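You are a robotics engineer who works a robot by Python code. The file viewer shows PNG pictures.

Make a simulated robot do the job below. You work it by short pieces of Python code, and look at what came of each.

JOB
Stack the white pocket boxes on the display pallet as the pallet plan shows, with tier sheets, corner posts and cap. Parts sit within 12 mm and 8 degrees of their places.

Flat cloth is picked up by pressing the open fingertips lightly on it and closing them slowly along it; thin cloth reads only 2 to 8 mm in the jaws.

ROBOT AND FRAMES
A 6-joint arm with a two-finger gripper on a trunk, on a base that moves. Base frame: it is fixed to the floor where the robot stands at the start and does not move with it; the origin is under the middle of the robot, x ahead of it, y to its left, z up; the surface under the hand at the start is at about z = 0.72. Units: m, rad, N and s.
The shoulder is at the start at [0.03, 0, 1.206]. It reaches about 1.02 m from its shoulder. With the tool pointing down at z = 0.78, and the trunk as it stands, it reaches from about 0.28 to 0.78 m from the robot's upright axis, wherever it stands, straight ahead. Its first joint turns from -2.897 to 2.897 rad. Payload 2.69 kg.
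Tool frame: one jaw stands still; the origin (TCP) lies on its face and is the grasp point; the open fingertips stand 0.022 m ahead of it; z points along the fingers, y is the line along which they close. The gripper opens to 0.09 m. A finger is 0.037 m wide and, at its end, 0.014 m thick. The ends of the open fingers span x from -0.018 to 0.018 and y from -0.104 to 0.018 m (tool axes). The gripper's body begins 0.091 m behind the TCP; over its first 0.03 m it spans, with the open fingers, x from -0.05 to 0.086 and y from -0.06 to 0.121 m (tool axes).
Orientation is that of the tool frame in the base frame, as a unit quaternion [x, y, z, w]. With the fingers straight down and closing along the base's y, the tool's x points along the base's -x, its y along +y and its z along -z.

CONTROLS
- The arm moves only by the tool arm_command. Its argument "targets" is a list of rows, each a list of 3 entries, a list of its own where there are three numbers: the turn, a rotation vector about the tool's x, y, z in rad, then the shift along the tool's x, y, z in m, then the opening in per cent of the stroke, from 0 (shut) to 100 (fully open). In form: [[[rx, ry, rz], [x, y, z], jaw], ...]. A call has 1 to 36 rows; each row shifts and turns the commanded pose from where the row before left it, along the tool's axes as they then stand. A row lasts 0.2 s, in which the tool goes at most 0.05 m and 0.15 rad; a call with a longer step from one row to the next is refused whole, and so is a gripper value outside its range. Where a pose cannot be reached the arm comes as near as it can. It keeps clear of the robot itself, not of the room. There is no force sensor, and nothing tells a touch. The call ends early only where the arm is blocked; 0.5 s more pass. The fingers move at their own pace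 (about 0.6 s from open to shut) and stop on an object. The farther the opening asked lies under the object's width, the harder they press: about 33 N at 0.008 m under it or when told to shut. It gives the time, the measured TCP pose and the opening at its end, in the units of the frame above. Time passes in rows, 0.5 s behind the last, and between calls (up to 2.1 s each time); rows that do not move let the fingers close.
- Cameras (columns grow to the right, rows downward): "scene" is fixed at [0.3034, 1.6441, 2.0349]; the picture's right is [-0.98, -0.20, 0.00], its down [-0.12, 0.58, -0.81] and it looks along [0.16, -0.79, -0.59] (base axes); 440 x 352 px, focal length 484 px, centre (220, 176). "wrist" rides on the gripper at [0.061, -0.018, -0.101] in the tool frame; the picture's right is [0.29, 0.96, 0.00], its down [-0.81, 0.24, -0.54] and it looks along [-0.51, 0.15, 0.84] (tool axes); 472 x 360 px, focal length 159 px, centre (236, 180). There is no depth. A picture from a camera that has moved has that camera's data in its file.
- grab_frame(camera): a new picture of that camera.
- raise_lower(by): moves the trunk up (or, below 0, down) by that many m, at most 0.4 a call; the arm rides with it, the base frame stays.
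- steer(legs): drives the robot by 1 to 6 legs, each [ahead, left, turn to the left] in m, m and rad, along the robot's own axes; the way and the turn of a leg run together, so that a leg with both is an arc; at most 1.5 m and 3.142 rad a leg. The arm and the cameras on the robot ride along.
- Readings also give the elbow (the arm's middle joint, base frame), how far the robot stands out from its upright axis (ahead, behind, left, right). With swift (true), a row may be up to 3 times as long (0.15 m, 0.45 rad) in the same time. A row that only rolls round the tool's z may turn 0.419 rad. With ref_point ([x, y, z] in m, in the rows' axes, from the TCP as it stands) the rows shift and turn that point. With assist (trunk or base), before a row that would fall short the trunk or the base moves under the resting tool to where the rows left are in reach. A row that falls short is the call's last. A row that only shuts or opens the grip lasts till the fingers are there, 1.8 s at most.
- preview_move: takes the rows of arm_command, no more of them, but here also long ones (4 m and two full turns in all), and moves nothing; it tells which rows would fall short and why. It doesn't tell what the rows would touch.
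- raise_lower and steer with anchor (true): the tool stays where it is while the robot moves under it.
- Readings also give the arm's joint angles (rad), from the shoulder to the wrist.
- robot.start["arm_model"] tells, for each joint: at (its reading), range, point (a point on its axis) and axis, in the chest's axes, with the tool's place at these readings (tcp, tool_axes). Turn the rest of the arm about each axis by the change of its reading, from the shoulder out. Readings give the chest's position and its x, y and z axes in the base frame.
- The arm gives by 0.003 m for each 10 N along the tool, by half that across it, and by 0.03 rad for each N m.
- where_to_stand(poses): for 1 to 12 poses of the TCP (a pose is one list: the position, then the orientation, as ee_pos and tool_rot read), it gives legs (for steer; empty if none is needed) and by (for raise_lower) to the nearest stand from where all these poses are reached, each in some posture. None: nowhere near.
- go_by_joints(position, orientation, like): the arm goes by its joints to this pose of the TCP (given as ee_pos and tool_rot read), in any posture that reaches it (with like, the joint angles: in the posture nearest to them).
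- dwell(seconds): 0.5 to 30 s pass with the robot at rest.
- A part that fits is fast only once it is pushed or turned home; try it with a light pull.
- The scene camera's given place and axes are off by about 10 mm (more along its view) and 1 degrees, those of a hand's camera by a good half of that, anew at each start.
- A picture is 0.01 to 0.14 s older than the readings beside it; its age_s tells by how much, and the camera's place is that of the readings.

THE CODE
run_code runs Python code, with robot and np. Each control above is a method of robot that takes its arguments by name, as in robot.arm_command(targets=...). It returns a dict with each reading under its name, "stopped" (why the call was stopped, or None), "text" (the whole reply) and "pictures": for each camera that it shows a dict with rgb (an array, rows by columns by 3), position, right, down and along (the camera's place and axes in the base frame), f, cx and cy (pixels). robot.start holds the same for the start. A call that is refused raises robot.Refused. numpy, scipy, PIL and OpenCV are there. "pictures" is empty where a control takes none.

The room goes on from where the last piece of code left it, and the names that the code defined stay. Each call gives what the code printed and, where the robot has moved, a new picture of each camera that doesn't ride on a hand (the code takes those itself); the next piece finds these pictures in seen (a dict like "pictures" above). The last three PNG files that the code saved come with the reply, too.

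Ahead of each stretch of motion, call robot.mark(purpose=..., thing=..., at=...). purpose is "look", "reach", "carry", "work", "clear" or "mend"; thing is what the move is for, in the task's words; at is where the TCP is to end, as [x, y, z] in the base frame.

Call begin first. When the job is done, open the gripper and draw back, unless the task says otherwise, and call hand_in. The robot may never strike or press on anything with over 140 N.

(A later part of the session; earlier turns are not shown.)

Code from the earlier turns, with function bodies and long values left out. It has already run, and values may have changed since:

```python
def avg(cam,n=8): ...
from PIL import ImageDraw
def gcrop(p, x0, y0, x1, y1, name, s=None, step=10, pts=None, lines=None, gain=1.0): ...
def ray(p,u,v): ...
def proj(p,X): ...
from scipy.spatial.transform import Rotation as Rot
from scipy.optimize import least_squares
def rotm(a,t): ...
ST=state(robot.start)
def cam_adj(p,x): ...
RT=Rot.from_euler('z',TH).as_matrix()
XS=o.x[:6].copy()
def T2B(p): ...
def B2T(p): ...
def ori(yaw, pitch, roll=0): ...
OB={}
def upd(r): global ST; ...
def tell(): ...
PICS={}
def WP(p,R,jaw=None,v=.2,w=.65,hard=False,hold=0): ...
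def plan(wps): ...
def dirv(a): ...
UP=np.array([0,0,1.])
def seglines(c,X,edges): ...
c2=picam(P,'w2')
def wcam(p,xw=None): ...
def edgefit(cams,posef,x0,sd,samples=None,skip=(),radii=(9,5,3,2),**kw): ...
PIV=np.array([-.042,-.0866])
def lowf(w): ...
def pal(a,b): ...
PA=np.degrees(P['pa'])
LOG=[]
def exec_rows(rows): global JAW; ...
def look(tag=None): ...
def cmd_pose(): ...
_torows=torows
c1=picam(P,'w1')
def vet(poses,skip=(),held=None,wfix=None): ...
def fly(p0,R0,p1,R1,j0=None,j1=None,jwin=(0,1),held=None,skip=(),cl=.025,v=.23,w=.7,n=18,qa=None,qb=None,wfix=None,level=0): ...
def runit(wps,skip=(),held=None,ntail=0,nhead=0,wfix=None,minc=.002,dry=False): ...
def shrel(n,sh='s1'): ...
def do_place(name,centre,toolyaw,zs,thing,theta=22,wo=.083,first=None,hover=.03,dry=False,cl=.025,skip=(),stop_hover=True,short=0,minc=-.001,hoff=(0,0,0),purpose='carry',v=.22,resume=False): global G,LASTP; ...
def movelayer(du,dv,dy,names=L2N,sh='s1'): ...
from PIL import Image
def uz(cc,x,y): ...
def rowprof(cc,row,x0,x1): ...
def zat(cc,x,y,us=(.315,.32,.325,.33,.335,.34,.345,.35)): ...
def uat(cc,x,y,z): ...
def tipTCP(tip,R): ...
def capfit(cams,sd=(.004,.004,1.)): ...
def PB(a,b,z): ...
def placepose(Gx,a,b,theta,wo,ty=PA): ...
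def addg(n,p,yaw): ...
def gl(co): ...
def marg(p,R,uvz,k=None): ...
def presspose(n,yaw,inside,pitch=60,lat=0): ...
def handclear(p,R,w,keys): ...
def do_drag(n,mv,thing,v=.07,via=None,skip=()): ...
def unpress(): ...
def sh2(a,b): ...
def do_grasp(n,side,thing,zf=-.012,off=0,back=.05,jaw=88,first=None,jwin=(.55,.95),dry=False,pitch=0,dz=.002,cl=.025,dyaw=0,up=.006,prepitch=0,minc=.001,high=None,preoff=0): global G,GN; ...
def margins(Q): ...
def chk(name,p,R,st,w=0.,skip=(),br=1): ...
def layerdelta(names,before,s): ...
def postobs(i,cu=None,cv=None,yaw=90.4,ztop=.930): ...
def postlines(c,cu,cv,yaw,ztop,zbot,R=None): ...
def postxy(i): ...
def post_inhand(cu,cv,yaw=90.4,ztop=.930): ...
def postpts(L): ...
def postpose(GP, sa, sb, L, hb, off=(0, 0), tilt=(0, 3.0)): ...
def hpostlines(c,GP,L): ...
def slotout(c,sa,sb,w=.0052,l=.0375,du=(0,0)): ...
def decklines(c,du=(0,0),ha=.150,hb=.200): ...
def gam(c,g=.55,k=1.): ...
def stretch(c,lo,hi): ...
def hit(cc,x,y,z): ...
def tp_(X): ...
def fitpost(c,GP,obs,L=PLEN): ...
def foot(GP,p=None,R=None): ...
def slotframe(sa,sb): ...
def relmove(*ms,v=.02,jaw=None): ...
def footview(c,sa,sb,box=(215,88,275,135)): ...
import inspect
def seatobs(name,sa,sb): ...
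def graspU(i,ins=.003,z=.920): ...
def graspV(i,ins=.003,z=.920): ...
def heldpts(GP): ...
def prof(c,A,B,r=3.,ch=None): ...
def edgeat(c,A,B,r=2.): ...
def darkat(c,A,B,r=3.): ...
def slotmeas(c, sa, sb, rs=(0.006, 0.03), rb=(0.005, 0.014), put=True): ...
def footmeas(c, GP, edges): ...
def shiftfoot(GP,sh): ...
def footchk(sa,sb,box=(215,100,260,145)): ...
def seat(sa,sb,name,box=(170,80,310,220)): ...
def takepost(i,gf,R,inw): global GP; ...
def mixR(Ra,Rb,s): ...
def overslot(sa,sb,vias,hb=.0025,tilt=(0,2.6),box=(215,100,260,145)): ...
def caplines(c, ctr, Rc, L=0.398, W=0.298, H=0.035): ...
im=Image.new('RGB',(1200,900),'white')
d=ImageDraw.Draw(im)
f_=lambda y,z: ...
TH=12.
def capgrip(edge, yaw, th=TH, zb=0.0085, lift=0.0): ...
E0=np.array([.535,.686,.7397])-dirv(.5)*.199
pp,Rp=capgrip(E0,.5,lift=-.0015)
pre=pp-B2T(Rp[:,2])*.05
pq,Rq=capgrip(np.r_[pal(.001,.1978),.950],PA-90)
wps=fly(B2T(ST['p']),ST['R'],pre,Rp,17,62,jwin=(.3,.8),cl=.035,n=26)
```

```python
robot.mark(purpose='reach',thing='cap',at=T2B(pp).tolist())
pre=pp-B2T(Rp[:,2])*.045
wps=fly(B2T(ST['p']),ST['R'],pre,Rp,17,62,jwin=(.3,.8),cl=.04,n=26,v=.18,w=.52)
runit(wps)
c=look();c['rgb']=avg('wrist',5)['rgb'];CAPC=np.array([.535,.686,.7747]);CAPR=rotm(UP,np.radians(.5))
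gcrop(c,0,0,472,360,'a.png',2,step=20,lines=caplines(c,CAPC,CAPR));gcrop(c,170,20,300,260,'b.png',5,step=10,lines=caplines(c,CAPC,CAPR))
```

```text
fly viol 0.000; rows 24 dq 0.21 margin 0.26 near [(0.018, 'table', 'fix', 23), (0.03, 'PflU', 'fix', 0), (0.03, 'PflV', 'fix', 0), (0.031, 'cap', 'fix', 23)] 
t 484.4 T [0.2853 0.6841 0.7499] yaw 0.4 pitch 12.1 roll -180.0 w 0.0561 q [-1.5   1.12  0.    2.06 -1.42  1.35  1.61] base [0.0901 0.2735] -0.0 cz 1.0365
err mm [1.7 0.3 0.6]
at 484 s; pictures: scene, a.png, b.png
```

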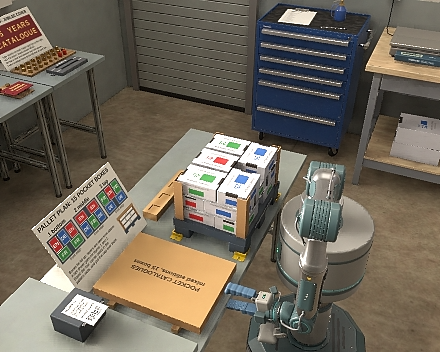

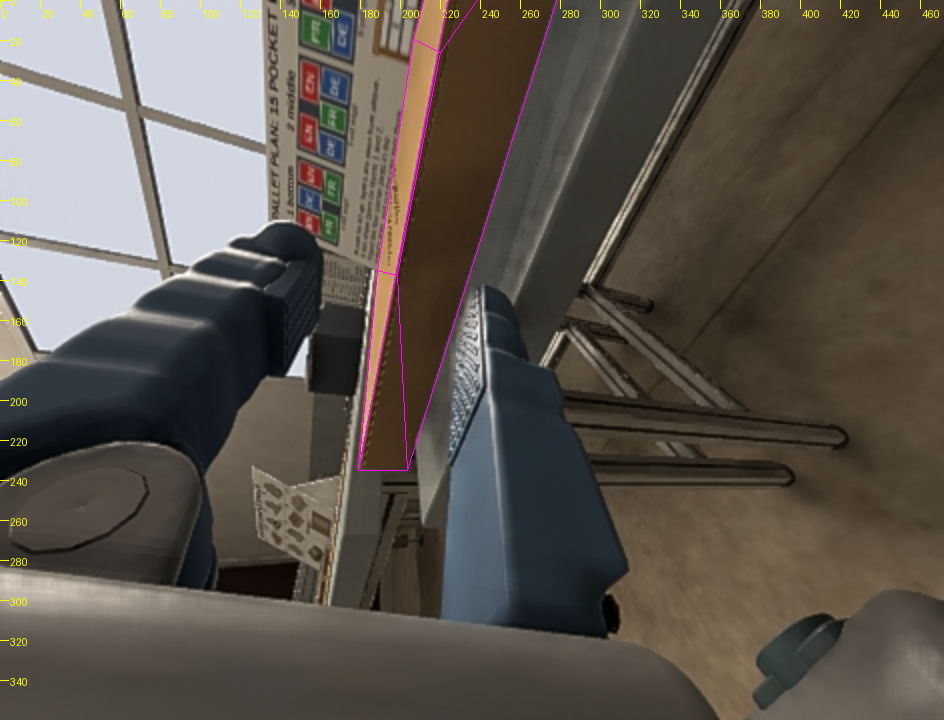

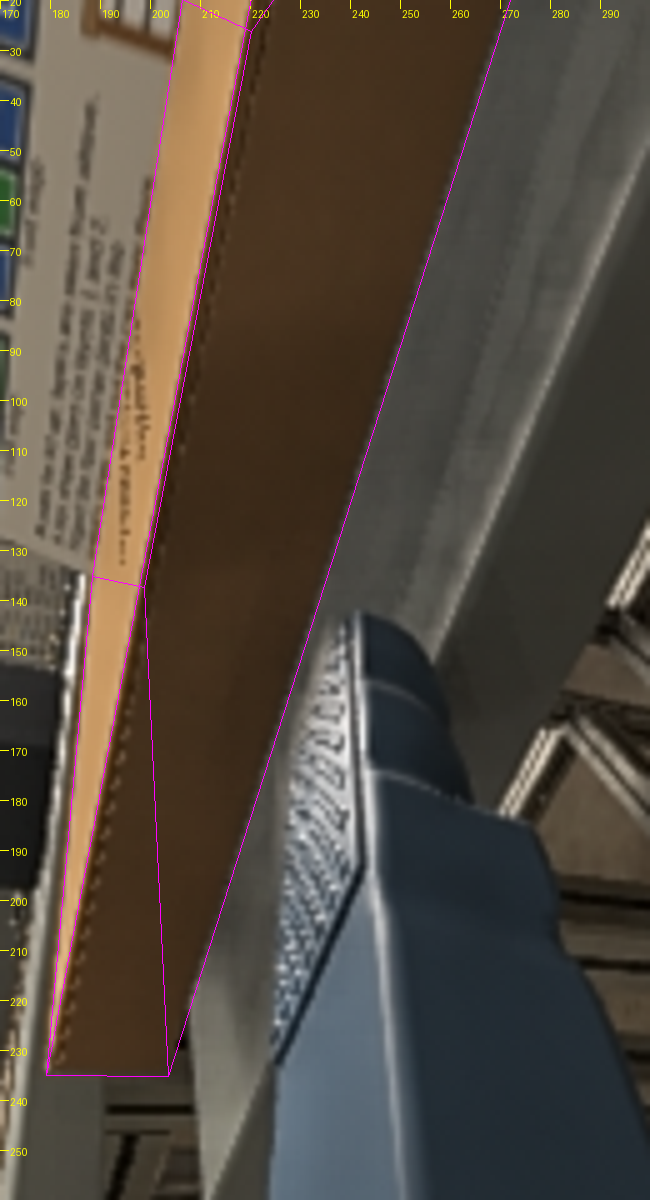

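```python
def cappts(ctr,Rc,D): return np.array([ctr+Rc@np.array([a*D[0]/2,b*D[1]/2,-z]) for z in(0,D[2]) for a,b in((1,1),(1,-1),(-1,-1),(-1,1))])
# corners: 0 far-left,1 far-right,2 near-right,3 near-left (as it lies), +4 bottom
def capmeas(c,X,edges,r=2.,seglen=10):
    out=[]
    for i,j,t0,t1 in edges:
        pr=lambda t:proj(c,T2B(X[i]+(X[j]-X[i])*t)[None])[0];n=max(1,int(np.linalg.norm(pr(t1)-pr(t0))/seglen));ts=np.linspace(t0,t1,n+1)
        for a,b in zip(ts,ts[1:]):
            A,B=pr(a),pr(b)
            if min(*A,*B)<3 or max(A[1],B[1])>c['rgb'].shape[0]-3: continue
            d,nn=edgeat(c,A,B,r);m=(a+b)/2;out.append((c,i,j,m,pr(m)+nn*d,nn))
    return out
def capres(X,M): return np.array([(proj(c,T2B(X[i]+(X[j]-X[i])*m)[None])[0]-q)@nn for c,i,j,m,q,nn in M])
def resprint(X,M):
    r=capres(X,M);ks=[(id(m[0]),m[1],m[2]) for m in M]
    for k in dict.fromkeys(ks): print(k[1:],np.round([x for x,k2 in zip(r,ks) if k2==k],1))
CD=np.array([.398,.298,.035]);X=cappts(CAPC,CAPR,CD)
s=cam_adj(avg('scene',8),XS);c_pre=c
Ms=capmeas(s,X,[(0,1,.05,.95),(1,2,.05,.95),(2,3,.05,.95),(3,0,.05,.95),(7,4,.05,.95)]);Mw=capmeas(c,X,[(2,3,.2,.98),(6,7,.25,.98),(3,7,.15,.85),(0,1,.05,.3),(3,0,.15,.95)])
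resprint(X,Ms);resprint(X,Mw)
def f(x):
    X=cappts(CAPC+x[:3],rotm(UP,x[3])@CAPR,CD+x[4:7]);return np.r_[capres(X,Ms)/.4,capres(X,Mw)/.4,x/[.003,.003,.002,.01,.003,.003,.001]]
o=least_squares(f,np.zeros(7),loss='soft_l1',x_scale=.001);print(np.round(o.x*1000,1))
gcrop(s,85,220,290,345,'s.png',lines=caplines(s,CAPC,CAPR))
```

```text
(0, 1) [-0.4 -0.3 -0.3 -0.2 -0.1  0.1]
(1, 2) [ 0.   0.1  0.1 -0.1 -0.   0.1  0.1 -0.1 -0.1]
(2, 3) [0.  0.  0.  0.  0.  0.1]
(3, 0) [-0.3 -0.3 -0.3 -0.4 -0.3 -0.3 -0.3 -0.4 -0.4 -0.5]
(7, 4) [-0.2 -0.2 -0.1 -0.2 -0.1 -0.1 -0.1 -0.2  0.1 -0.2]
(2, 3) [-0.1 -0.1 -0.1 -0.1 -0.1 -0.1 -0.1 -0.2 -0.1 -0.1 -0.2 -0.2 -0.2 -0.2
 -0.2 -0.2 -0.2 -0.2 -0.2 -0.2 -0.2 -0.5]
(6, 7) [ 0.6  0.6  0.6  0.6  0.5  0.5  0.6  0.5  0.6  0.5  0.5  0.5  0.3  0.6
  0.5  0.5 -1.  -1.7]
(3, 7) [-0.3]
(0, 1) [-0.1 -0. ]
(3, 0) [-0.1 -1.8 -1.8 -1.7 -1.6 -1.4]
[ 0.7  0.5 -0.1  0.6  0.7  1.  -0.6]
at 484 s; pictures: s.png
```

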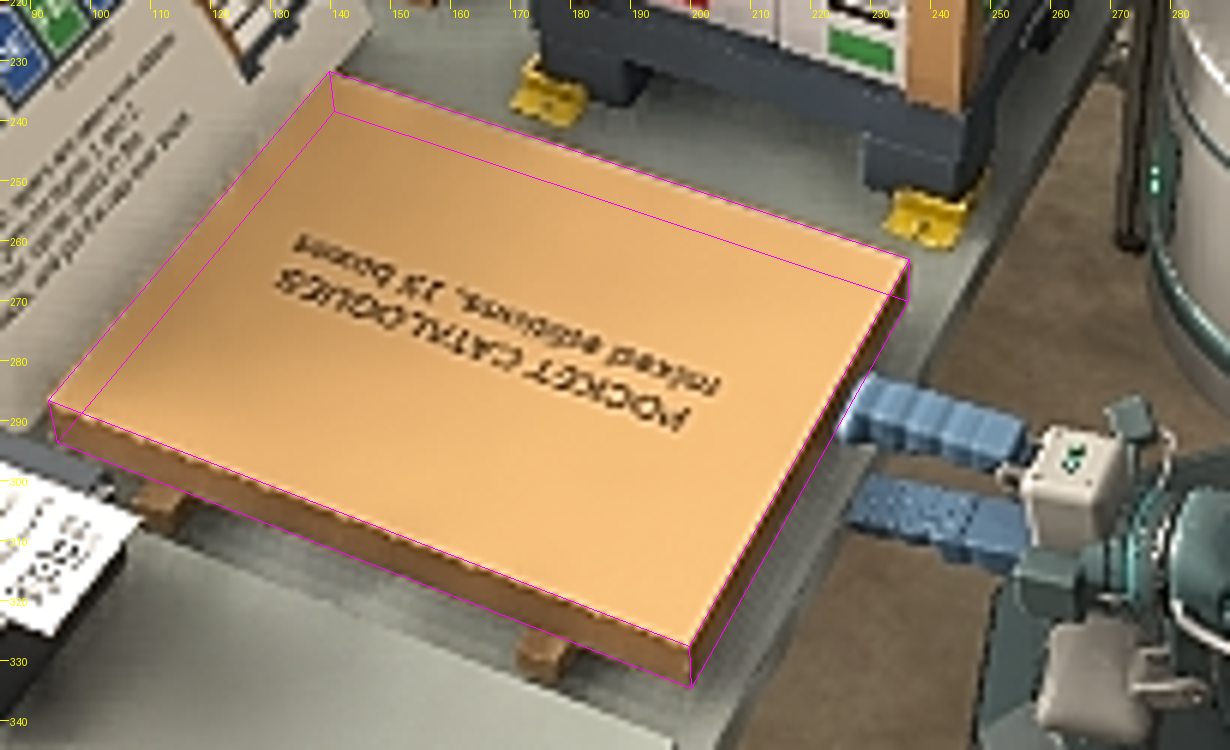

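```python
CAPC=CAPC+o.x[:3];CD=np.array([.3987,.299,.0347]);CAPR=rotm(UP,np.radians(.53))
E0=CAPC-CAPR[:,0]*CD[0]/2-UP*CD[2];pp,Rp=capgrip(E0,.5,lift=-.0015);print(E0,pp)
pc,Rc_=cmd_pose();print(np.round(B2T(pc),4))
exec_rows(_torows(plan([WP(pp-B2T(Rp[:,2])*.012,Rp,52,v=.06),WP(pp,Rp,48,v=.03,hard=True)]),pc,Rc_))
c=look();c['rgb']=avg('wrist',5)['rgb'];print('edge in tool',np.round(ST['R'].T@(T2B(E0)-ST['p']),4),np.round(ST['R'].T@(T2B(E0+UP*CD[2])-ST['p']),4))
def caplines(c,ctr,Rc):
    return seglines(c,cappts(ctr,Rc,CD)@RT.T,[(k,(k+1)%4) for k in range(4)]+[(4+k,4+(k+1)%4) for k in range(4)]+[(k,k+4) for k in range(4)])
gcrop(c,130,70,300,270,'b.png',5,step=10,lines=caplines(c,CAPC,CAPR),gain=1.6)
```

```text
[0.3364 0.6846 0.7399] [0.3281 0.6846 0.7401]
[0.2839 0.6839 0.7494]
t 486.6 T [0.3279 0.6837 0.7403] yaw 0.4 pitch 11.8 roll 179.8 w 0.044 q [-1.39  1.15  0.    2.05 -1.53  1.36  1.63] base [0.0901 0.2735] -0.0 cz 1.0365
edge in tool [-0.0002 -0.0008  0.0083] [-0.0001 -0.0348  0.0012]
at 487 s; pictures: scene, b.png
```

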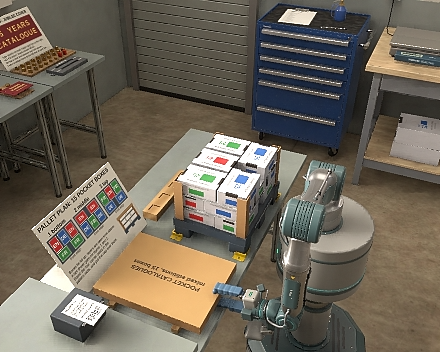

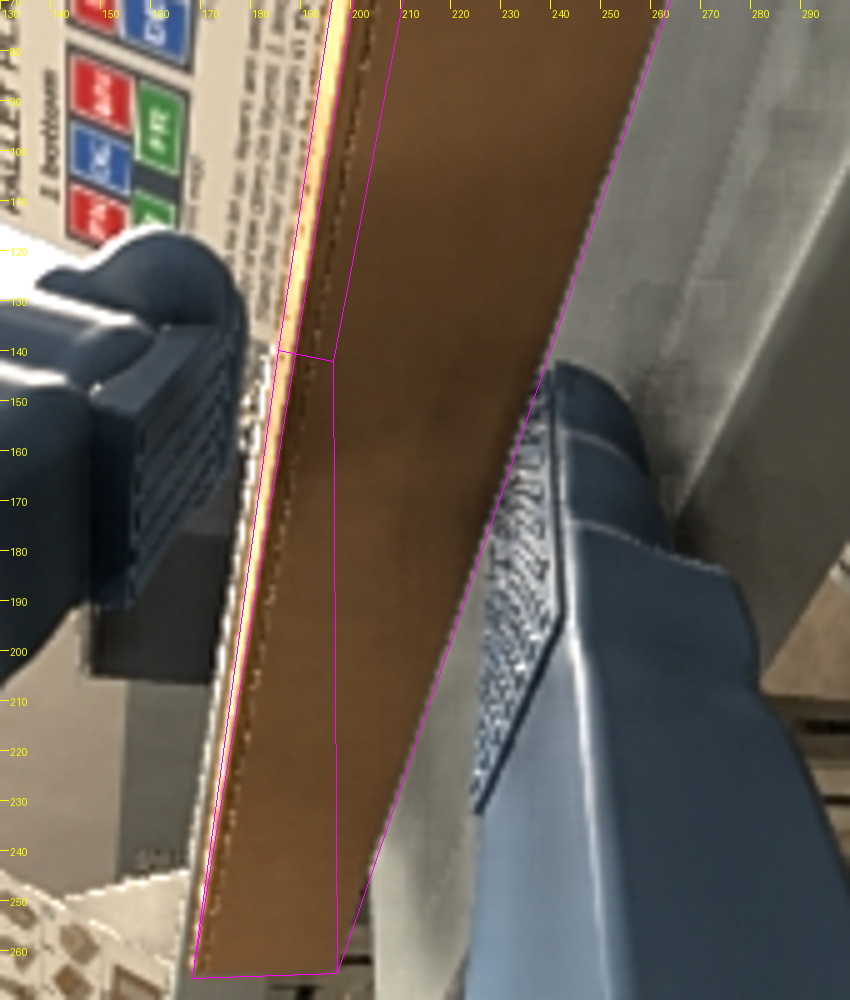

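```python
def tray(c,x,y):
    o,r=ray(c,x,y);return c['tR'].T@(o-c['tp']),c['tR'].T@r
def pair(c,p1,p2):
    o,r1=tray(c,*p1);_,r2_=tray(c,*p2)
    f=lambda x:np.r_[o+r1*x[0]-[x[2],x[3],x[4]],o+r2_*x[1]-[-x[2],x[3],x[4]]]
    q=least_squares(f,[.1,.1,.017,0,0]);return np.round(q.x[2:],4),np.round(np.abs(q.fun).max(),4)
print('heel',pair(c,(157,151.5),(155.8,191)),'toe',pair(c,(174.5,135),(174,166)),'fixed pad rear',pair(c,(242.5,193),(225,233)))
gcrop(gam(c,.6) if 'gam' in globals() else c,135,105,215,215,'a.png',9,step=10)
```

```text
heel (array([ 0.0136, -0.0449, -0.0258]), np.float64(0.0002)) toe (array([ 0.0126, -0.0448,  0.0055]), np.float64(0.001)) fixed pad rear (array([ 0.0151,  0.0014, -0.0451]), np.float64(0.0001))
at 487 s; pictures: a.png
```

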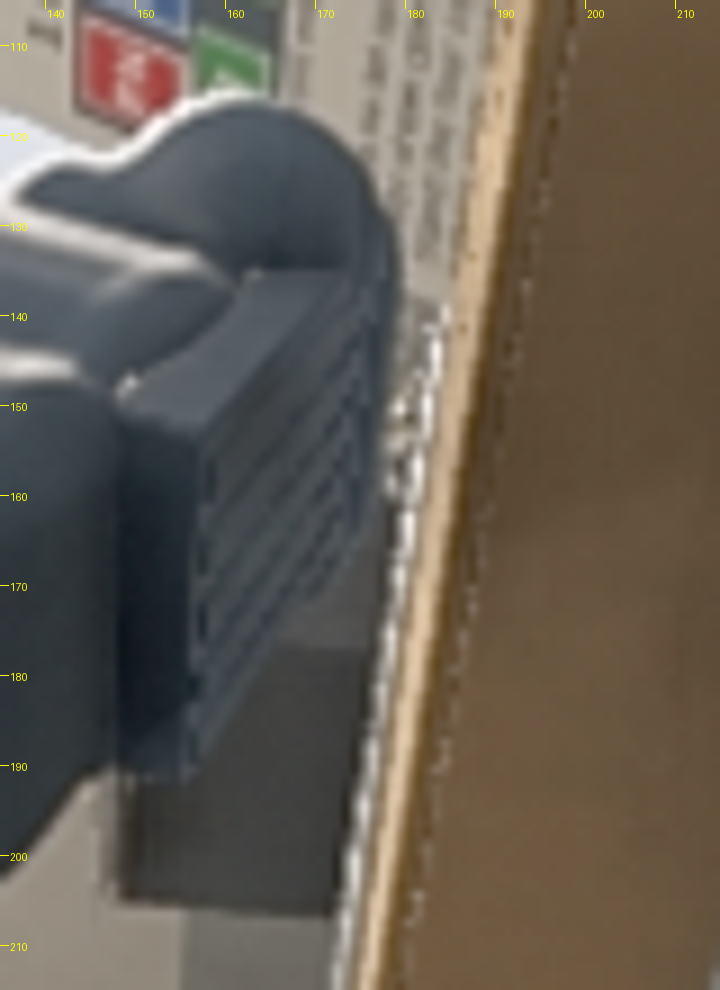

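```python
def fingerlines(c,w,xs=(.0135,0,-.0135)):
    L=[]
    for x in xs:
        X=np.array([[x,y,z] for y,z in lowf(w)])@c['tR'].T+c['tp'];L+=seglines(c,X,[(k,k+1) for k in range(3,len(X)-2)])
    return L
print([(k,round(p['st']['w'],4)) for k,p in list(PICS.items())[-30:]])
gcrop(gam(c,.6),135,105,215,215,'a.png',8,step=10,lines=fingerlines(c,.044))
ks=list(PICS)
k1=[k for k in ks if abs(PICS[k]['st']['w']-.0028)<.0003][-1];c1=wcam(PICS[k1]);gcrop(gam(c1,.7),180,125,260,225,'b.png',8,step=10,lines=fingerlines(c1,.003))
k2=[k for k in ks if abs(PICS[k]['st']['w']-.0145)<.0005][-1];c2=wcam(PICS[k2]);gcrop(gam(c2,.7),170,120,250,220,'c.png',8,step=10,lines=fingerlines(c2,.0145))
```

```text
[('w144', 0.0031), ('w145', 0.0028), ('w146', 0.0028), ('w147', 0.0028), ('w148', 0.0028), ('w149', 0.0028), ('w150', 0.0149), ('w151', 0.0149), ('w152', 0.0033), ('w153', 0.0033), ('w154', 0.0033), ('w155', 0.003), ('w156', 0.003), ('w157', 0.0032), ('w158', 0.0032), ('w159', 0.003), ('w160', 0.0149), ('w161', 0.0149), ('w162', 0.0032), ('w163', 0.0028), ('w164', 0.0028), ('w165', 0.0028), ('w166', 0.0028), ('w167', 0.0028), ('w168', 0.0028), ('w169', 0.0028), ('w170', 0.0145), ('w171', 0.0145), ('w172', 0.0561), ('w173', 0.044)]
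Traceback (most recent call last):
  File "code243", line 9, in <module>
    k1=[k for k in ks if abs(PICS[k]['st']['w']-.0028)<.0003][-1];c1=wcam(PICS[k1]);gcrop(gam(c1,.7),180,125,260,225,'b.png',8,step=10,lines=fingerlines(c1,.003))
                             ~~~~~~~^^^^^^
KeyError: 'st'
at 487 s; pictures: a.png
```

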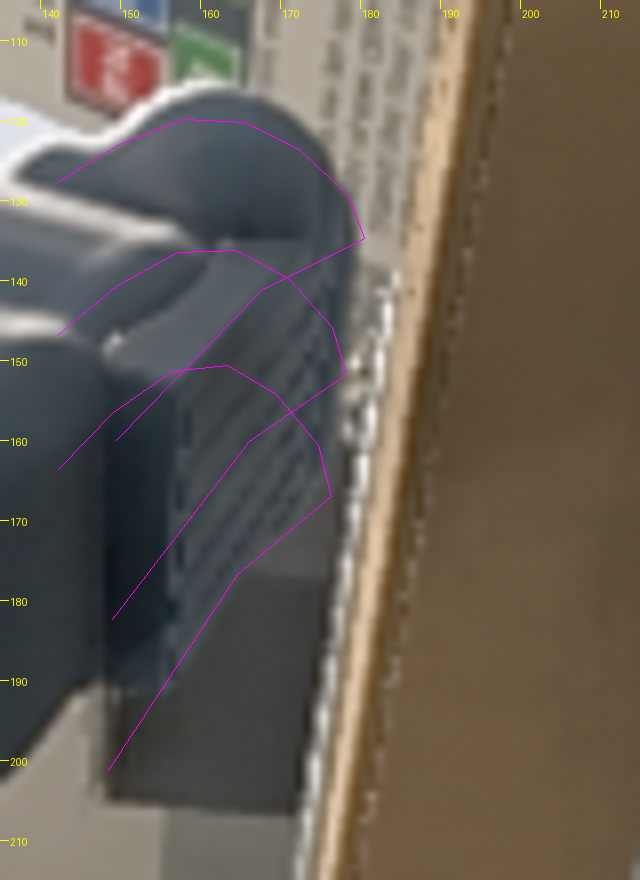

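```python
c1=wcam(PICS['w168']);gcrop(gam(c1,.7),180,125,260,225,'b.png',8,step=10,lines=fingerlines(c1,.003))
c2=wcam(PICS['w171']);gcrop(gam(c2,.7),170,120,250,220,'c.png',8,step=10,lines=fingerlines(c2,.0145))
c3=wcam(PICS['w172']);gcrop(gam(c3,.6),110,100,190,200,'a.png',8,step=10,lines=fingerlines(c3,.0561))
```

```text
at 487 s; pictures: b.png, c.png, a.png
```

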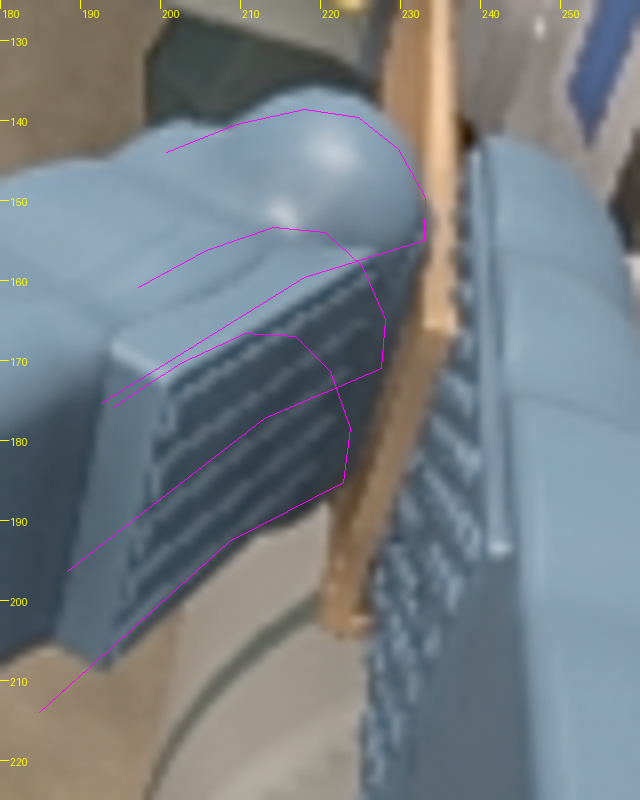

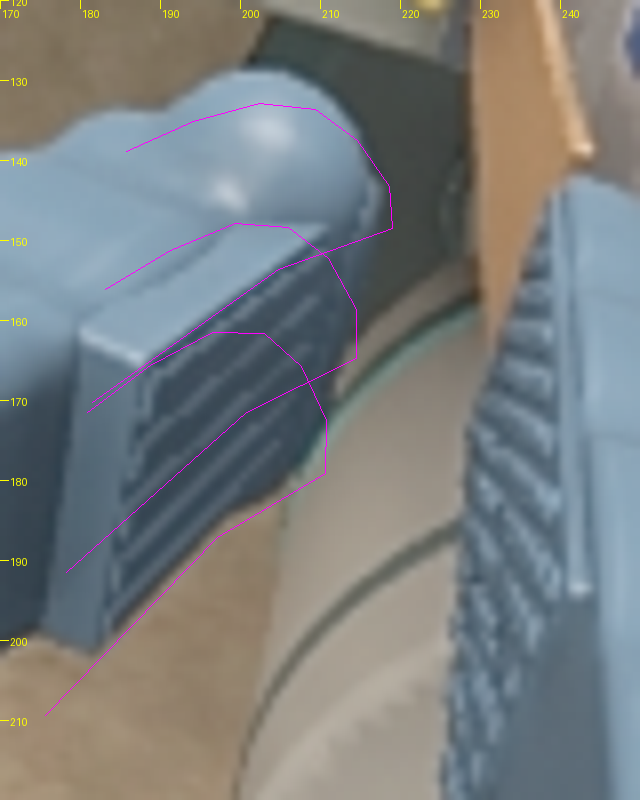

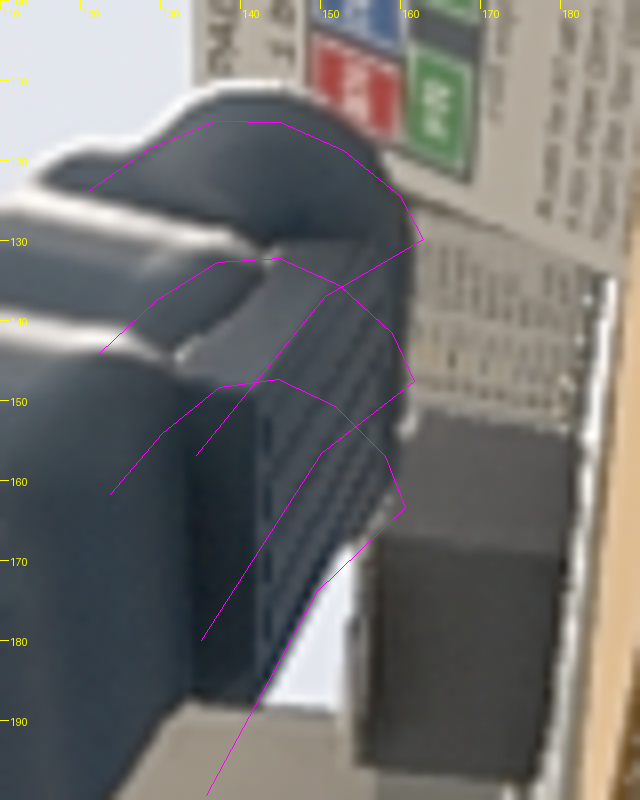

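```python
def fitcaps(c,pts):
    rays=[tray(c,*p) for p in pts]
    def f(x):
        out=[]
        for o,r in rays:
            r=r/np.linalg.norm(r);C=np.c_[np.linspace(-x[3],x[3],81),np.full(81,x[0]),np.full(81,x[1])]-o;d=np.linalg.norm(C-np.outer(C@r,r),axis=1).min();out.append((d-x[2])*1000)
        return np.r_[out,(x[2]+x[3]-.0185)*1500]
    q=least_squares(f,[-.03,.015,.01,.008],x_scale=.001);print(np.round(q.x,4),'lowest y %.4f'%(q.x[0]+q.x[2]),np.round(q.fun,1));return q.x
fitcaps(c1,[(220,135.7),(212,138),(227.5,139),(232,146),(233,153),(222,182),(212,191)])
fitcaps(c2,[(201.5,128.7),(193,131.5),(210,132),(215.3,139),(216.3,147),(211,170),(207,179),(200,183)])
fitcaps(c,[(163,115.7),(153,119.5),(171,118),(176.5,125),(178.7,135),(177.8,152),(174,165)])
fitcaps(c3,[(140,110.8),(130,115),(150,113),(158,119),(161.7,130),(161,148),(158,162)])
```

```text
[-0.0181  0.0038  0.0194 -0.0011] lowest y 0.0013 [ 0.8 -2.4  1.8  0.9 -0.7 -2.2  1.6 -0.2]
[-0.0268  0.0069  0.012   0.0083] lowest y -0.0148 [ 1.4  0.3  1.2  0.5 -0.6 -0.6  0.6  1.3  2.7]
[-0.0553  0.0137  0.0107  0.0088] lowest y -0.0446 [ 0.9  0.2  0.9 -0.3 -0.8  0.1  1.3  1.6]
[-0.0679  0.0107  0.0115  0.008 ] lowest y -0.0564 [ 0.7  0.3  0.6  0.4 -0.6 -0.4  1.3  1.6]
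at 487 s; pictures: none, as the robot has not moved
```

```python
DATA=[(c1,.003,(200.7,172),(193,208),(227,156.3),[(220,135.7),(212,138),(227.5,139),(232,146),(233,153),(212,191)]),
(c2,.0145,(187.5,165.5),(181.5,201),(210.7,148.3),[(201.5,128.7),(193,131.5),(210,132),(215.3,139),(216.3,147),(211,170),(207,179),(200,183)]),
(c,.044,(157,151.5),(155.8,191),(174.5,135),[(163,115.7),(153,119.5),(171,118),(176.5,125),(178.7,135),(177.8,152),(174,165)]),
(c3,.0561,(143,148.5),(142.5,188),(157.5,129.7),[(140,110.8),(130,115),(150,113),(158,119),(161.7,130),(161,148),(158,162)])]
def rot2(p,piv,a): d=np.array(p)-piv;return piv+np.array([d[0]*np.cos(a)-d[1]*np.sin(a),d[0]*np.sin(a)+d[1]*np.cos(a)])
def f(x):
    piv=x[:2];an=[x[2],x[3],0,x[4]];heel,toe,hw,cen,r_,hl=x[5:7],x[7:9],x[9],x[10:12],x[12],x[13];out=[]
    for (cc,w_,h1,h2,t1,sil),a in zip(DATA,an):
        pr=lambda xx,p:proj(cc,(cc['tR']@np.r_[xx,rot2(p,piv,a)]+cc['tp'])[None])[0]
        out+=list((pr(hw,heel)-h1)/.5)+list((pr(-hw,heel)-h2)/.7)+list((pr(hw,toe)-t1)/.7)
        ce=rot2(cen,piv,a)
        for p in sil:
            o_,r=tray(cc,*p);r=r/np.linalg.norm(r);C=np.c_[np.linspace(-hl,hl,161),np.full(161,ce[0]),np.full(161,ce[1])]-o_;out.append((np.linalg.norm(C-np.outer(C@r,r),axis=1).min()-r_)/.0006)
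        out.append((ce[0]+r_+w_)/.001)
    return np.r_[out,(r_+hl-.0185)/.001]
q=least_squares(f,[-.042,-.0866,-.4,-.3,.12,-.045,-.026,-.045,.0055,.0135,-.0553,.0137,.011,.008],x_scale=.001,loss='soft_l1');x=q.x;print(np.round(x,4),np.round(np.abs(q.fun).mean(),2))
for a in(x[2],x[3],-.12,-.09,0,x[4]): ce=rot2(x[10:12],x[:2],a);print('w %.4f'%(-ce[0]-x[12]),'tip centre',np.round(ce,4),'toe',np.round(rot2(x[7:9],x[:2],a),4),'heel',np.round(rot2(x[5:7],x[:2],a),4))
o_,r=tray(c,241,143);print('fixed pad end',np.round(o_+r*(.015-o_[0])/r[0],4))
```

```text
[-0.0488 -0.0828 -0.4571 -0.3096  0.1296 -0.0448 -0.026  -0.0456  0.0044
  0.0132 -0.0545  0.0089  0.0105  0.0112] 0.51
w 0.0030 tip centre [-0.0135  0.002 ] toe [-0.0075 -0.006 ] heel [-0.0202 -0.0336]
w 0.0158 tip centre [-0.0263  0.0063] toe [-0.0192 -0.0008] heel [-0.0277 -0.03  ]
w 0.0330 tip centre [-0.0435  0.0089] toe [-0.0352  0.0033] heel [-0.0381 -0.0269]
w 0.0357 tip centre [-0.0462  0.009 ] toe [-0.0378  0.0037] heel [-0.0397 -0.0266]
w 0.0440 tip centre [-0.0545  0.0089] toe [-0.0456  0.0044] heel [-0.0448 -0.026 ]
w 0.0558 tip centre [-0.0663  0.0074] toe [-0.0569  0.004 ] heel [-0.0522 -0.026 ]
fixed pad end [0.015  0.0028 0.0238]
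at 487 s; pictures: none, as the robot has not moved
```

```python
pp,Rp=capgrip(E0,.5,th=1.,zb=.0082,lift=-.0009)
chk('pick',pp,Rp,(.09,.2735,-.17),.04,('cap','battens'))
robot.mark(purpose='reach',thing='cap',at=T2B(pp).tolist())
poses=plan([WP(pp,Rp,44,v=.03,w=.22,hard=True)]);rows=_torows(poses,*cmd_pose());print(len(rows))
exec_rows(rows)
e=ST['R'].T@(T2B(E0)-ST['p']);print('edge in tool',np.round(e,4))
c=look();c['rgb']=avg('wrist',5)['rgb'];gcrop(c,130,70,300,270,'b.png',5,step=10,lines=caplines(c,CAPC,CAPR),gain=1.6)
```

```text
pick [-1.4   1.27  1.97 -1.51  1.55  1.66] m 0.46 [(0.005, 'table', 'fix'), (0.152, 'self', 'cam')]
6
t 488.1 T [0.3291 0.6845 0.7385] yaw 0.6 pitch 0.8 roll -180.0 w 0.0399 q [-1.4   1.26  0.    1.97 -1.51  1.55  1.67] base [0.0901 0.2735] -0.0 cz 1.0365
edge in tool [-0.0001 -0.0015  0.0073]
at 488 s; pictures: scene, b.png
```

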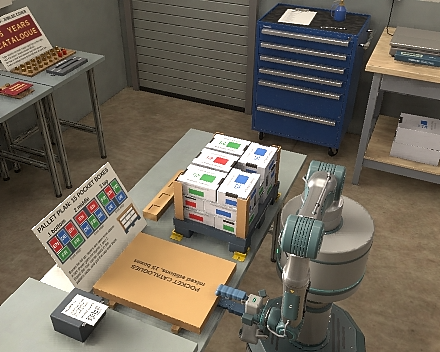

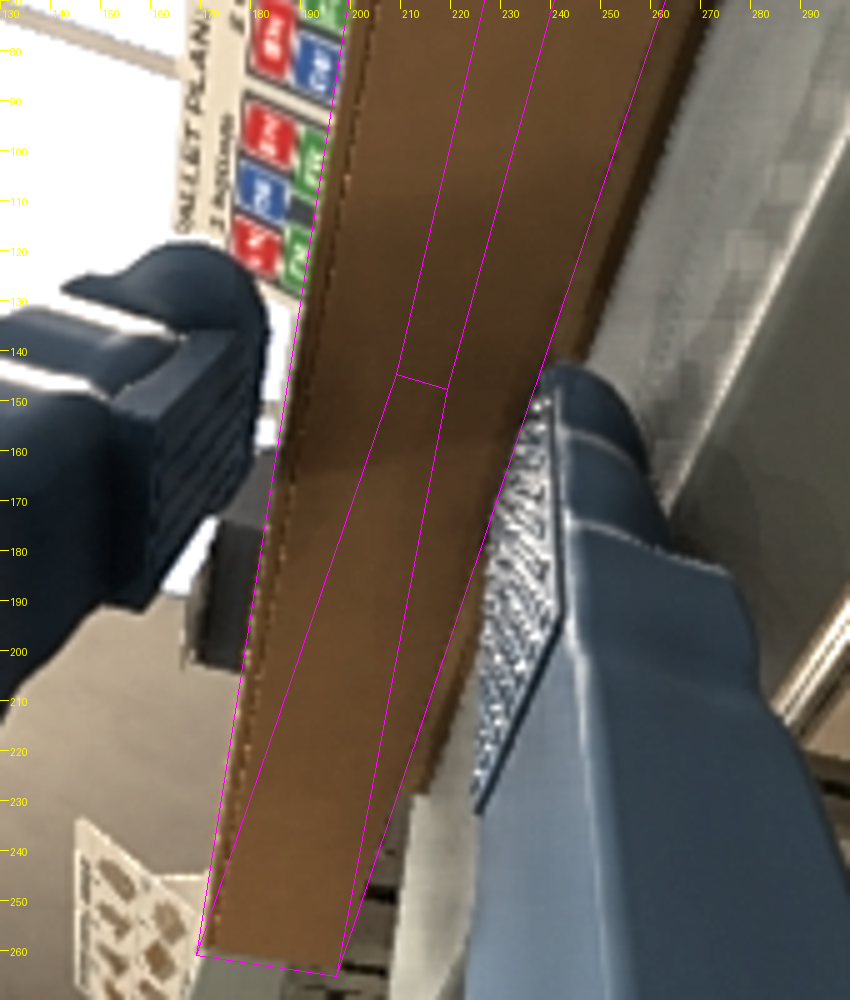

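```python
d=ST['R'].T@(RT@np.array([-.0005,0,.0015]))
exec_rows([[[0,0,0],d.tolist(),41.],[[0,0,0],[0,0,0],0.]])
def cap_inhand(ctr,Rc): return ST['R'].T@RT@Rc,ST['R'].T@(T2B(ctr)-ST['p'])
def cap_now(GC,p=None,R=None):
    p=ST['p'] if p is None else p;R=ST['R'] if R is None else R;return B2T(p+R@GC[1]),RT.T@R@GC[0]
c=look();GC=cap_inhand(CAPC,CAPR);c_closed=c;print('edge in tool',np.round(ST['R'].T@(T2B(E0)-ST['p']),4))
robot.mark(purpose='carry',thing='cap',at=T2B(np.r_[pal(.001,.206),.95]).tolist())
c=relmove([0,0,.02],v=.04,jaw=0);c['rgb']=avg('wrist',5)['rgb']
s=cam_adj(avg('scene',8),XS);gcrop(s,85,215,260,345,'s.png',lines=caplines(s,*cap_now(GC)))
gcrop(c,130,70,300,270,'b.png',5,step=10,lines=caplines(c,*cap_now(GC)),gain=1.6)
```

```text
t 488.8 T [0.3291 0.6838 0.7404] yaw 0.6 pitch 0.9 roll 179.9 w 0.034 q [-1.4   1.26  0.    1.98 -1.51  1.55  1.67] base [0.0901 0.2735] -0.0 cz 1.0365
edge in tool [-0.0009  0.0006  0.0071]
t 490.0 T [0.3272 0.6848 0.7605] yaw 0.5 pitch 1.3 roll -179.9 w 0.034 q [-1.4   1.2   0.    2.01 -1.51  1.54  1.65] base [0.0901 0.2735] -0.0 cz 1.0365
moved mm [-1.7  1.2 20.4] asked [ 0.  0. 20.]
at 490 s; pictures: scene, s.png, b.png
```

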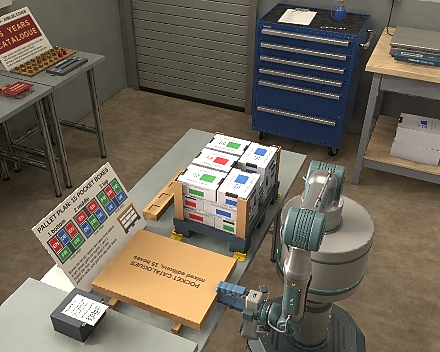

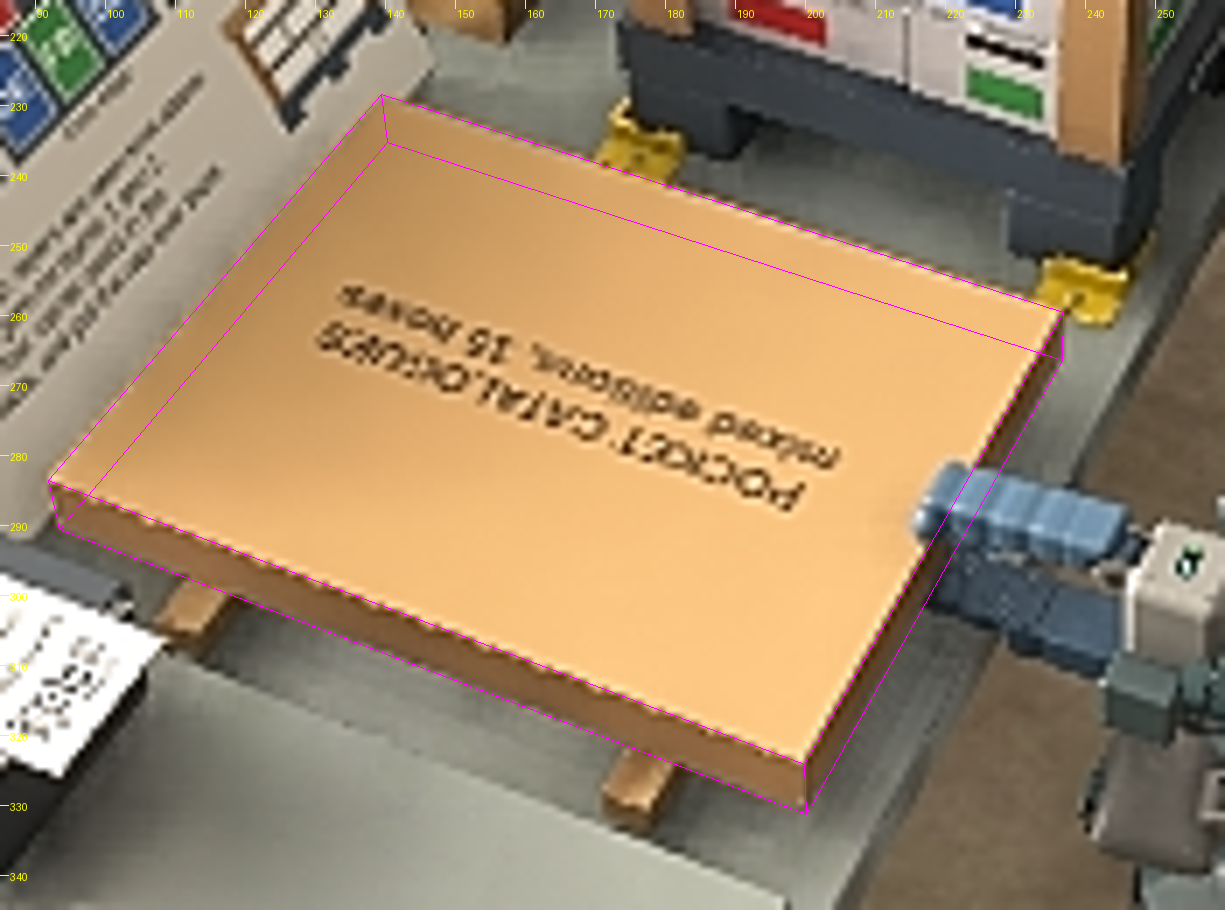

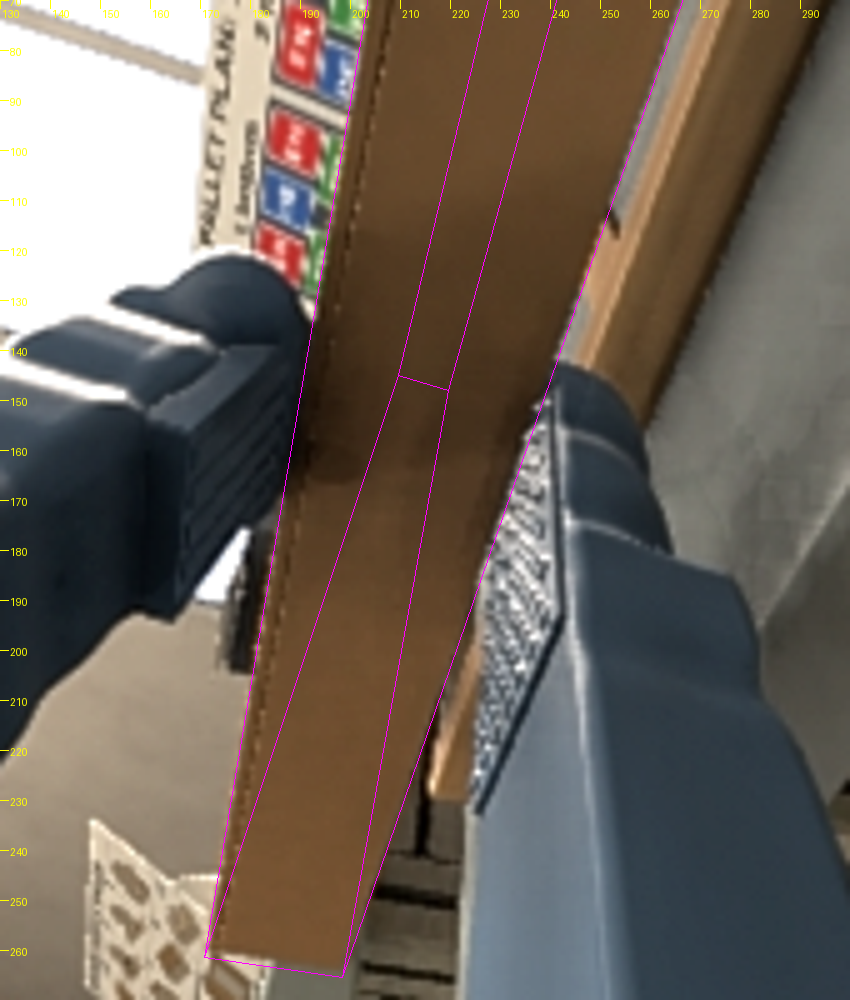

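```python
def fitcap(GC,s,c,es=None,ew=None,sd=(.003,.002,.002,.01,.02,.02),verb=True,scene_off=None):
    ctr,Rc=cap_now(GC);piv=B2T(ST['p'])
    def mk(x):
        dR=Rot.from_rotvec(Rc@x[3:6]).as_matrix();return piv+dR@(ctr-piv)+Rc@x[:3],dR@Rc
    x=np.zeros(9)
    for it in range(2):
        X=cappts(*mk(x),CD);Ms=capmeas(s,X,es,r=2.5 if it==0 else 1.5) if s is not None else [];Mw=capmeas(c,X,ew,r=2.5 if it==0 else 1.5)
        def f(x):
            X=cappts(*mk(x),CD);return np.r_[capres(X+x[6:9],Ms)/.3 if Ms else [],capres(X,Mw)/.4,x[:6]/sd,x[6:9]/.001]
        x=least_squares(f,x,loss='soft_l1',x_scale=.001).x
    if verb:
        X=cappts(*mk(x),CD)
        if Ms: resprint(X+x[6:9],Ms)
        resprint(X,Mw)
    print('cap in hand: shift mm',np.round(x[:3]*1000,1),'turn deg (long,short,up)',np.round(np.degrees(x[3:6]),2),'scene off',np.round(x[6:9]*1000,1))
    return cap_inhand(*mk(x))
EW=[(2,3,.22,.42),(2,3,.66,.97),(6,7,.3,.40),(6,7,.85,.97),(3,7,.15,.85)]
GC=fitcap(GC,s,c,[(0,1,.05,.95),(1,2,.05,.95),(2,3,.05,.3),(2,3,.65,.95),(3,0,.05,.95),(7,4,.05,.95)],EW)
print(np.round(GC[0],4),np.round(GC[1],4))
OB.pop('cap')
upd(robot.raise_lower(by=.255));LOG.clear();tell()
c=look();c['rgb']=avg('wrist',5)['rgb'];s=cam_adj(avg('scene',8),XS);gcrop(s,60,140,290,320,'s.png',lines=caplines(s,*cap_now(GC)))
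gcrop(c,130,30,400,300,'b.png',4,step=10,lines=caplines(c,*cap_now(GC)),gain=1.3)
```

```text
(0, 1) [-0.4  0.  -0.   0.1  0.1  0.1]
(1, 2) [-0.1  0.1  0.1  0.2 -0.1  0.  -0.  -0.  -0. ]
(2, 3) [-0.  -0.1 -0.1]
(3, 0) [-0.1 -0.  -0.1 -0.1 -0.  -0.1 -0.  -0.1 -0.2 -0.1]
(7, 4) [0.  0.4 0.  0.1 0.1 0.1 0.2 0.1 0.4 0.1]
(2, 3) [-0.2  0.1  0.1 -0.1  0.   0.2 -0.1 -0.  -0.1  0.1 -0.2  0.1 -0.3  0.1
 -0.1 -0.2  0.1]
(6, 7) [0.  0.1 0.2 0.2 0.2]
(3, 7) [0.2]
cap in hand: shift mm [ 1.6 -0.1 -0.1] turn deg (long,short,up) [-0.06  0.11 -0.04] scene off [-0.7 -0.5 -0. ]
[[-0.0001 -1.     -0.0005]
 [-0.0151  0.0005 -0.9999]
 [ 0.9999 -0.0001 -0.0151]] [-0.0007 -0.0371  0.2076]
t 493.6 T [0.3288 0.6845 1.0152] yaw 0.5 pitch 1.2 roll -179.9 w 0.034 q [-1.4   1.2   0.    2.02 -1.51  1.55  1.66] base [0.0901 0.2735] -0.0 cz 1.2866
at 494 s; pictures: scene, s.png, b.png
```

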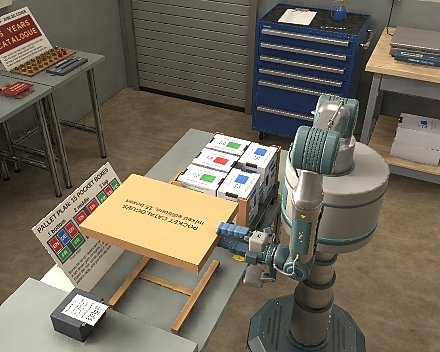

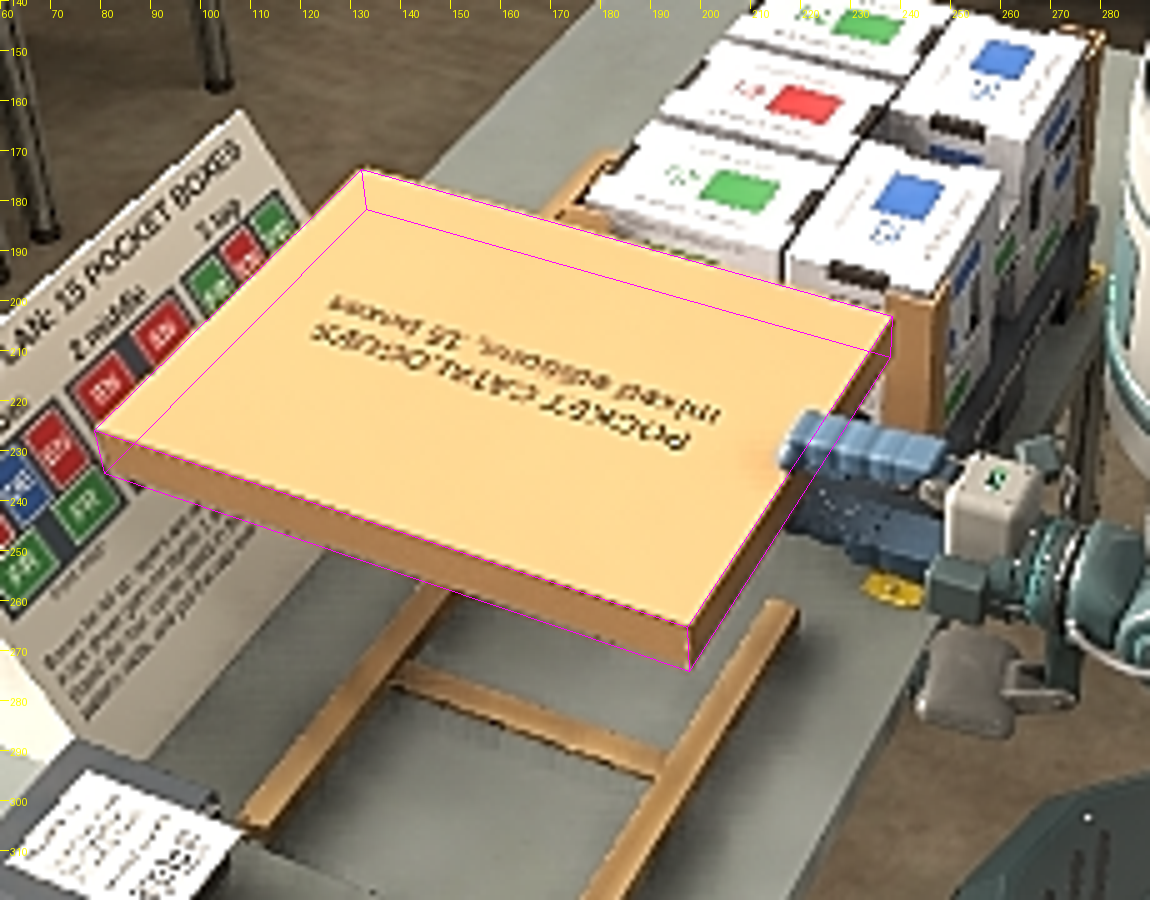

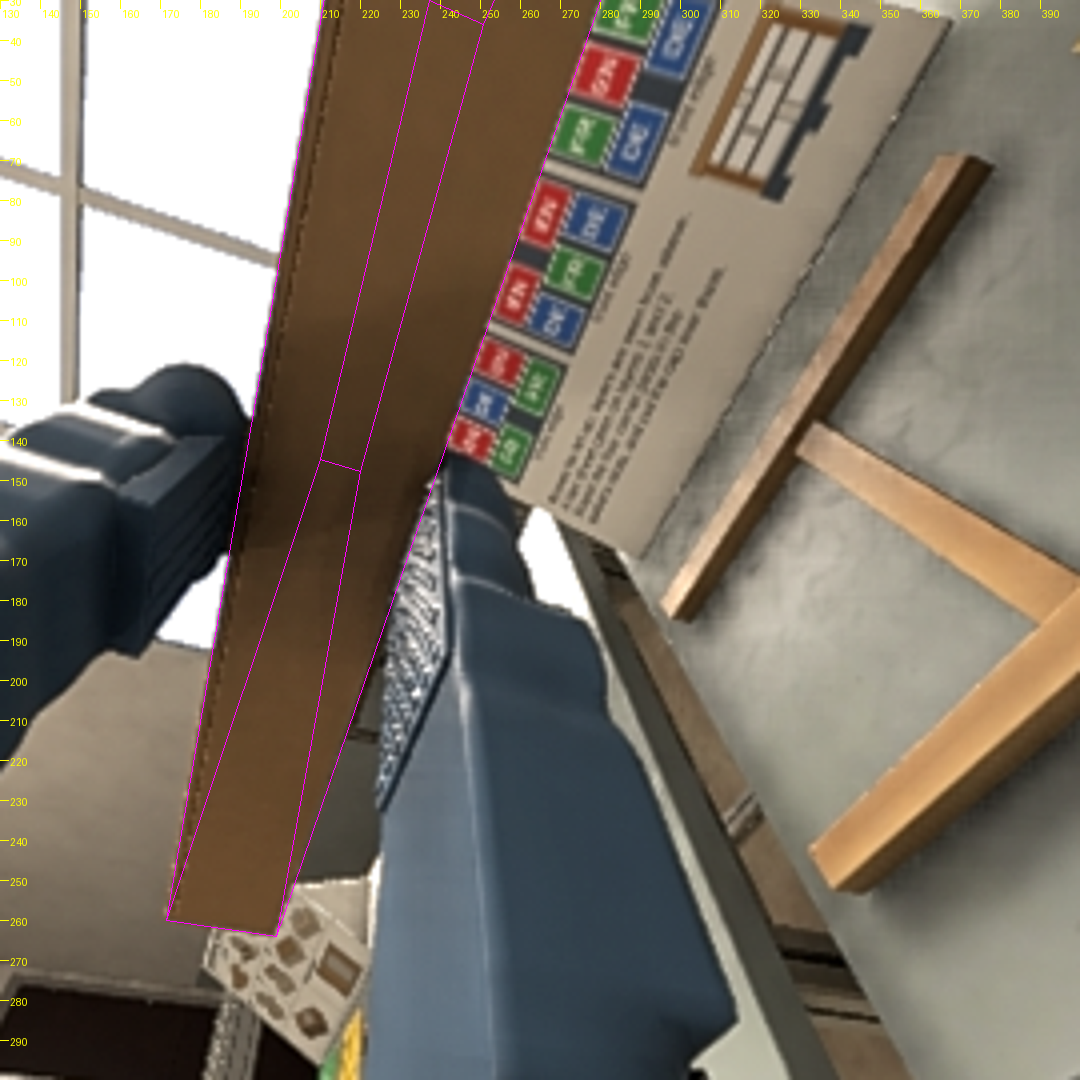

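```python
S_up=s
def cappose(ctr,Rc):
    R=RT@Rc@GC[0].T;return B2T(T2B(ctr)-R@GC[1]),R
def capgoal(zrim,da=0,db=0,dyaw=0,tilt=0,roll=0):
    # pose with the near wall's rim at zrim; tilt>0 lowers the far end
    Rc=rotm(UP,np.radians(PA-90-.05+dyaw))@Rot.from_euler('yx',[tilt,roll],degrees=True).as_matrix()
    near=np.r_[pal(.001+da,-.0012+db+CD[0]/2),zrim];return near+Rc@np.array([CD[0]/2,0,CD[2]]),Rc
def capheld(): return np.array([[x,y,z] for x in np.linspace(-1,1,15)*CD[0]/2 for y in np.linspace(-1,1,11)*CD[1]/2 for z in(0,-CD[2]) if z==0 or abs(x)>.199 or abs(y)>.149])@GC[0].T+GC[1]
c0,R0c=cap_now(GC);c1_,R1c=capgoal(1.003,db=.001)
wps=[]
N=14
for k in range(1,N+1):
    t=k/N;s_=t*t*(3-2*t)*.6+t*.4
    ctr=c0+(c1_-c0)*s_+np.array([.015,0,.012])*np.sin(np.pi*s_);p_,R_=cappose(ctr,mixR(R0c,R1c,s_));wps.append(WP(p_,R_,0,v=.11,w=.42*min(1,.45+1.1*np.sin(np.pi*(t-.5/N))),hard=k==N))
poses=plan(wps);vet(poses,held=capheld(),wfix=.034)
print(min(np.hypot(*((capheld()@R_.T+p_)-ST['cp'])[:,:2].T).min() for p_,R_,j in poses)-.19)
rows=_torows(poses,ST['p'],ST['R']);print(robot.preview_move(targets=rows)['text'],np.round([np.linalg.norm(r[0]) for r in rows],2))
```

```text
rows 22 dq 0.06 margin 0.22 near [(0.013, 'L3bl', 'fix', 21), (0.015, 'L3fl', 'fix', 21), (0.023, 'L3fr', 'HELD', 19), (0.023, 'PblU', 'HELD', 20)] 
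0.06374127202820662
every row is in reach [0.02 0.05 0.07 0.08 0.08 0.08 0.08 0.08 0.08 0.08 0.08 0.08 0.08 0.08
 0.08 0.08 0.08 0.08 0.07 0.07 0.05 0.02]
at 494 s; pictures: scene
```

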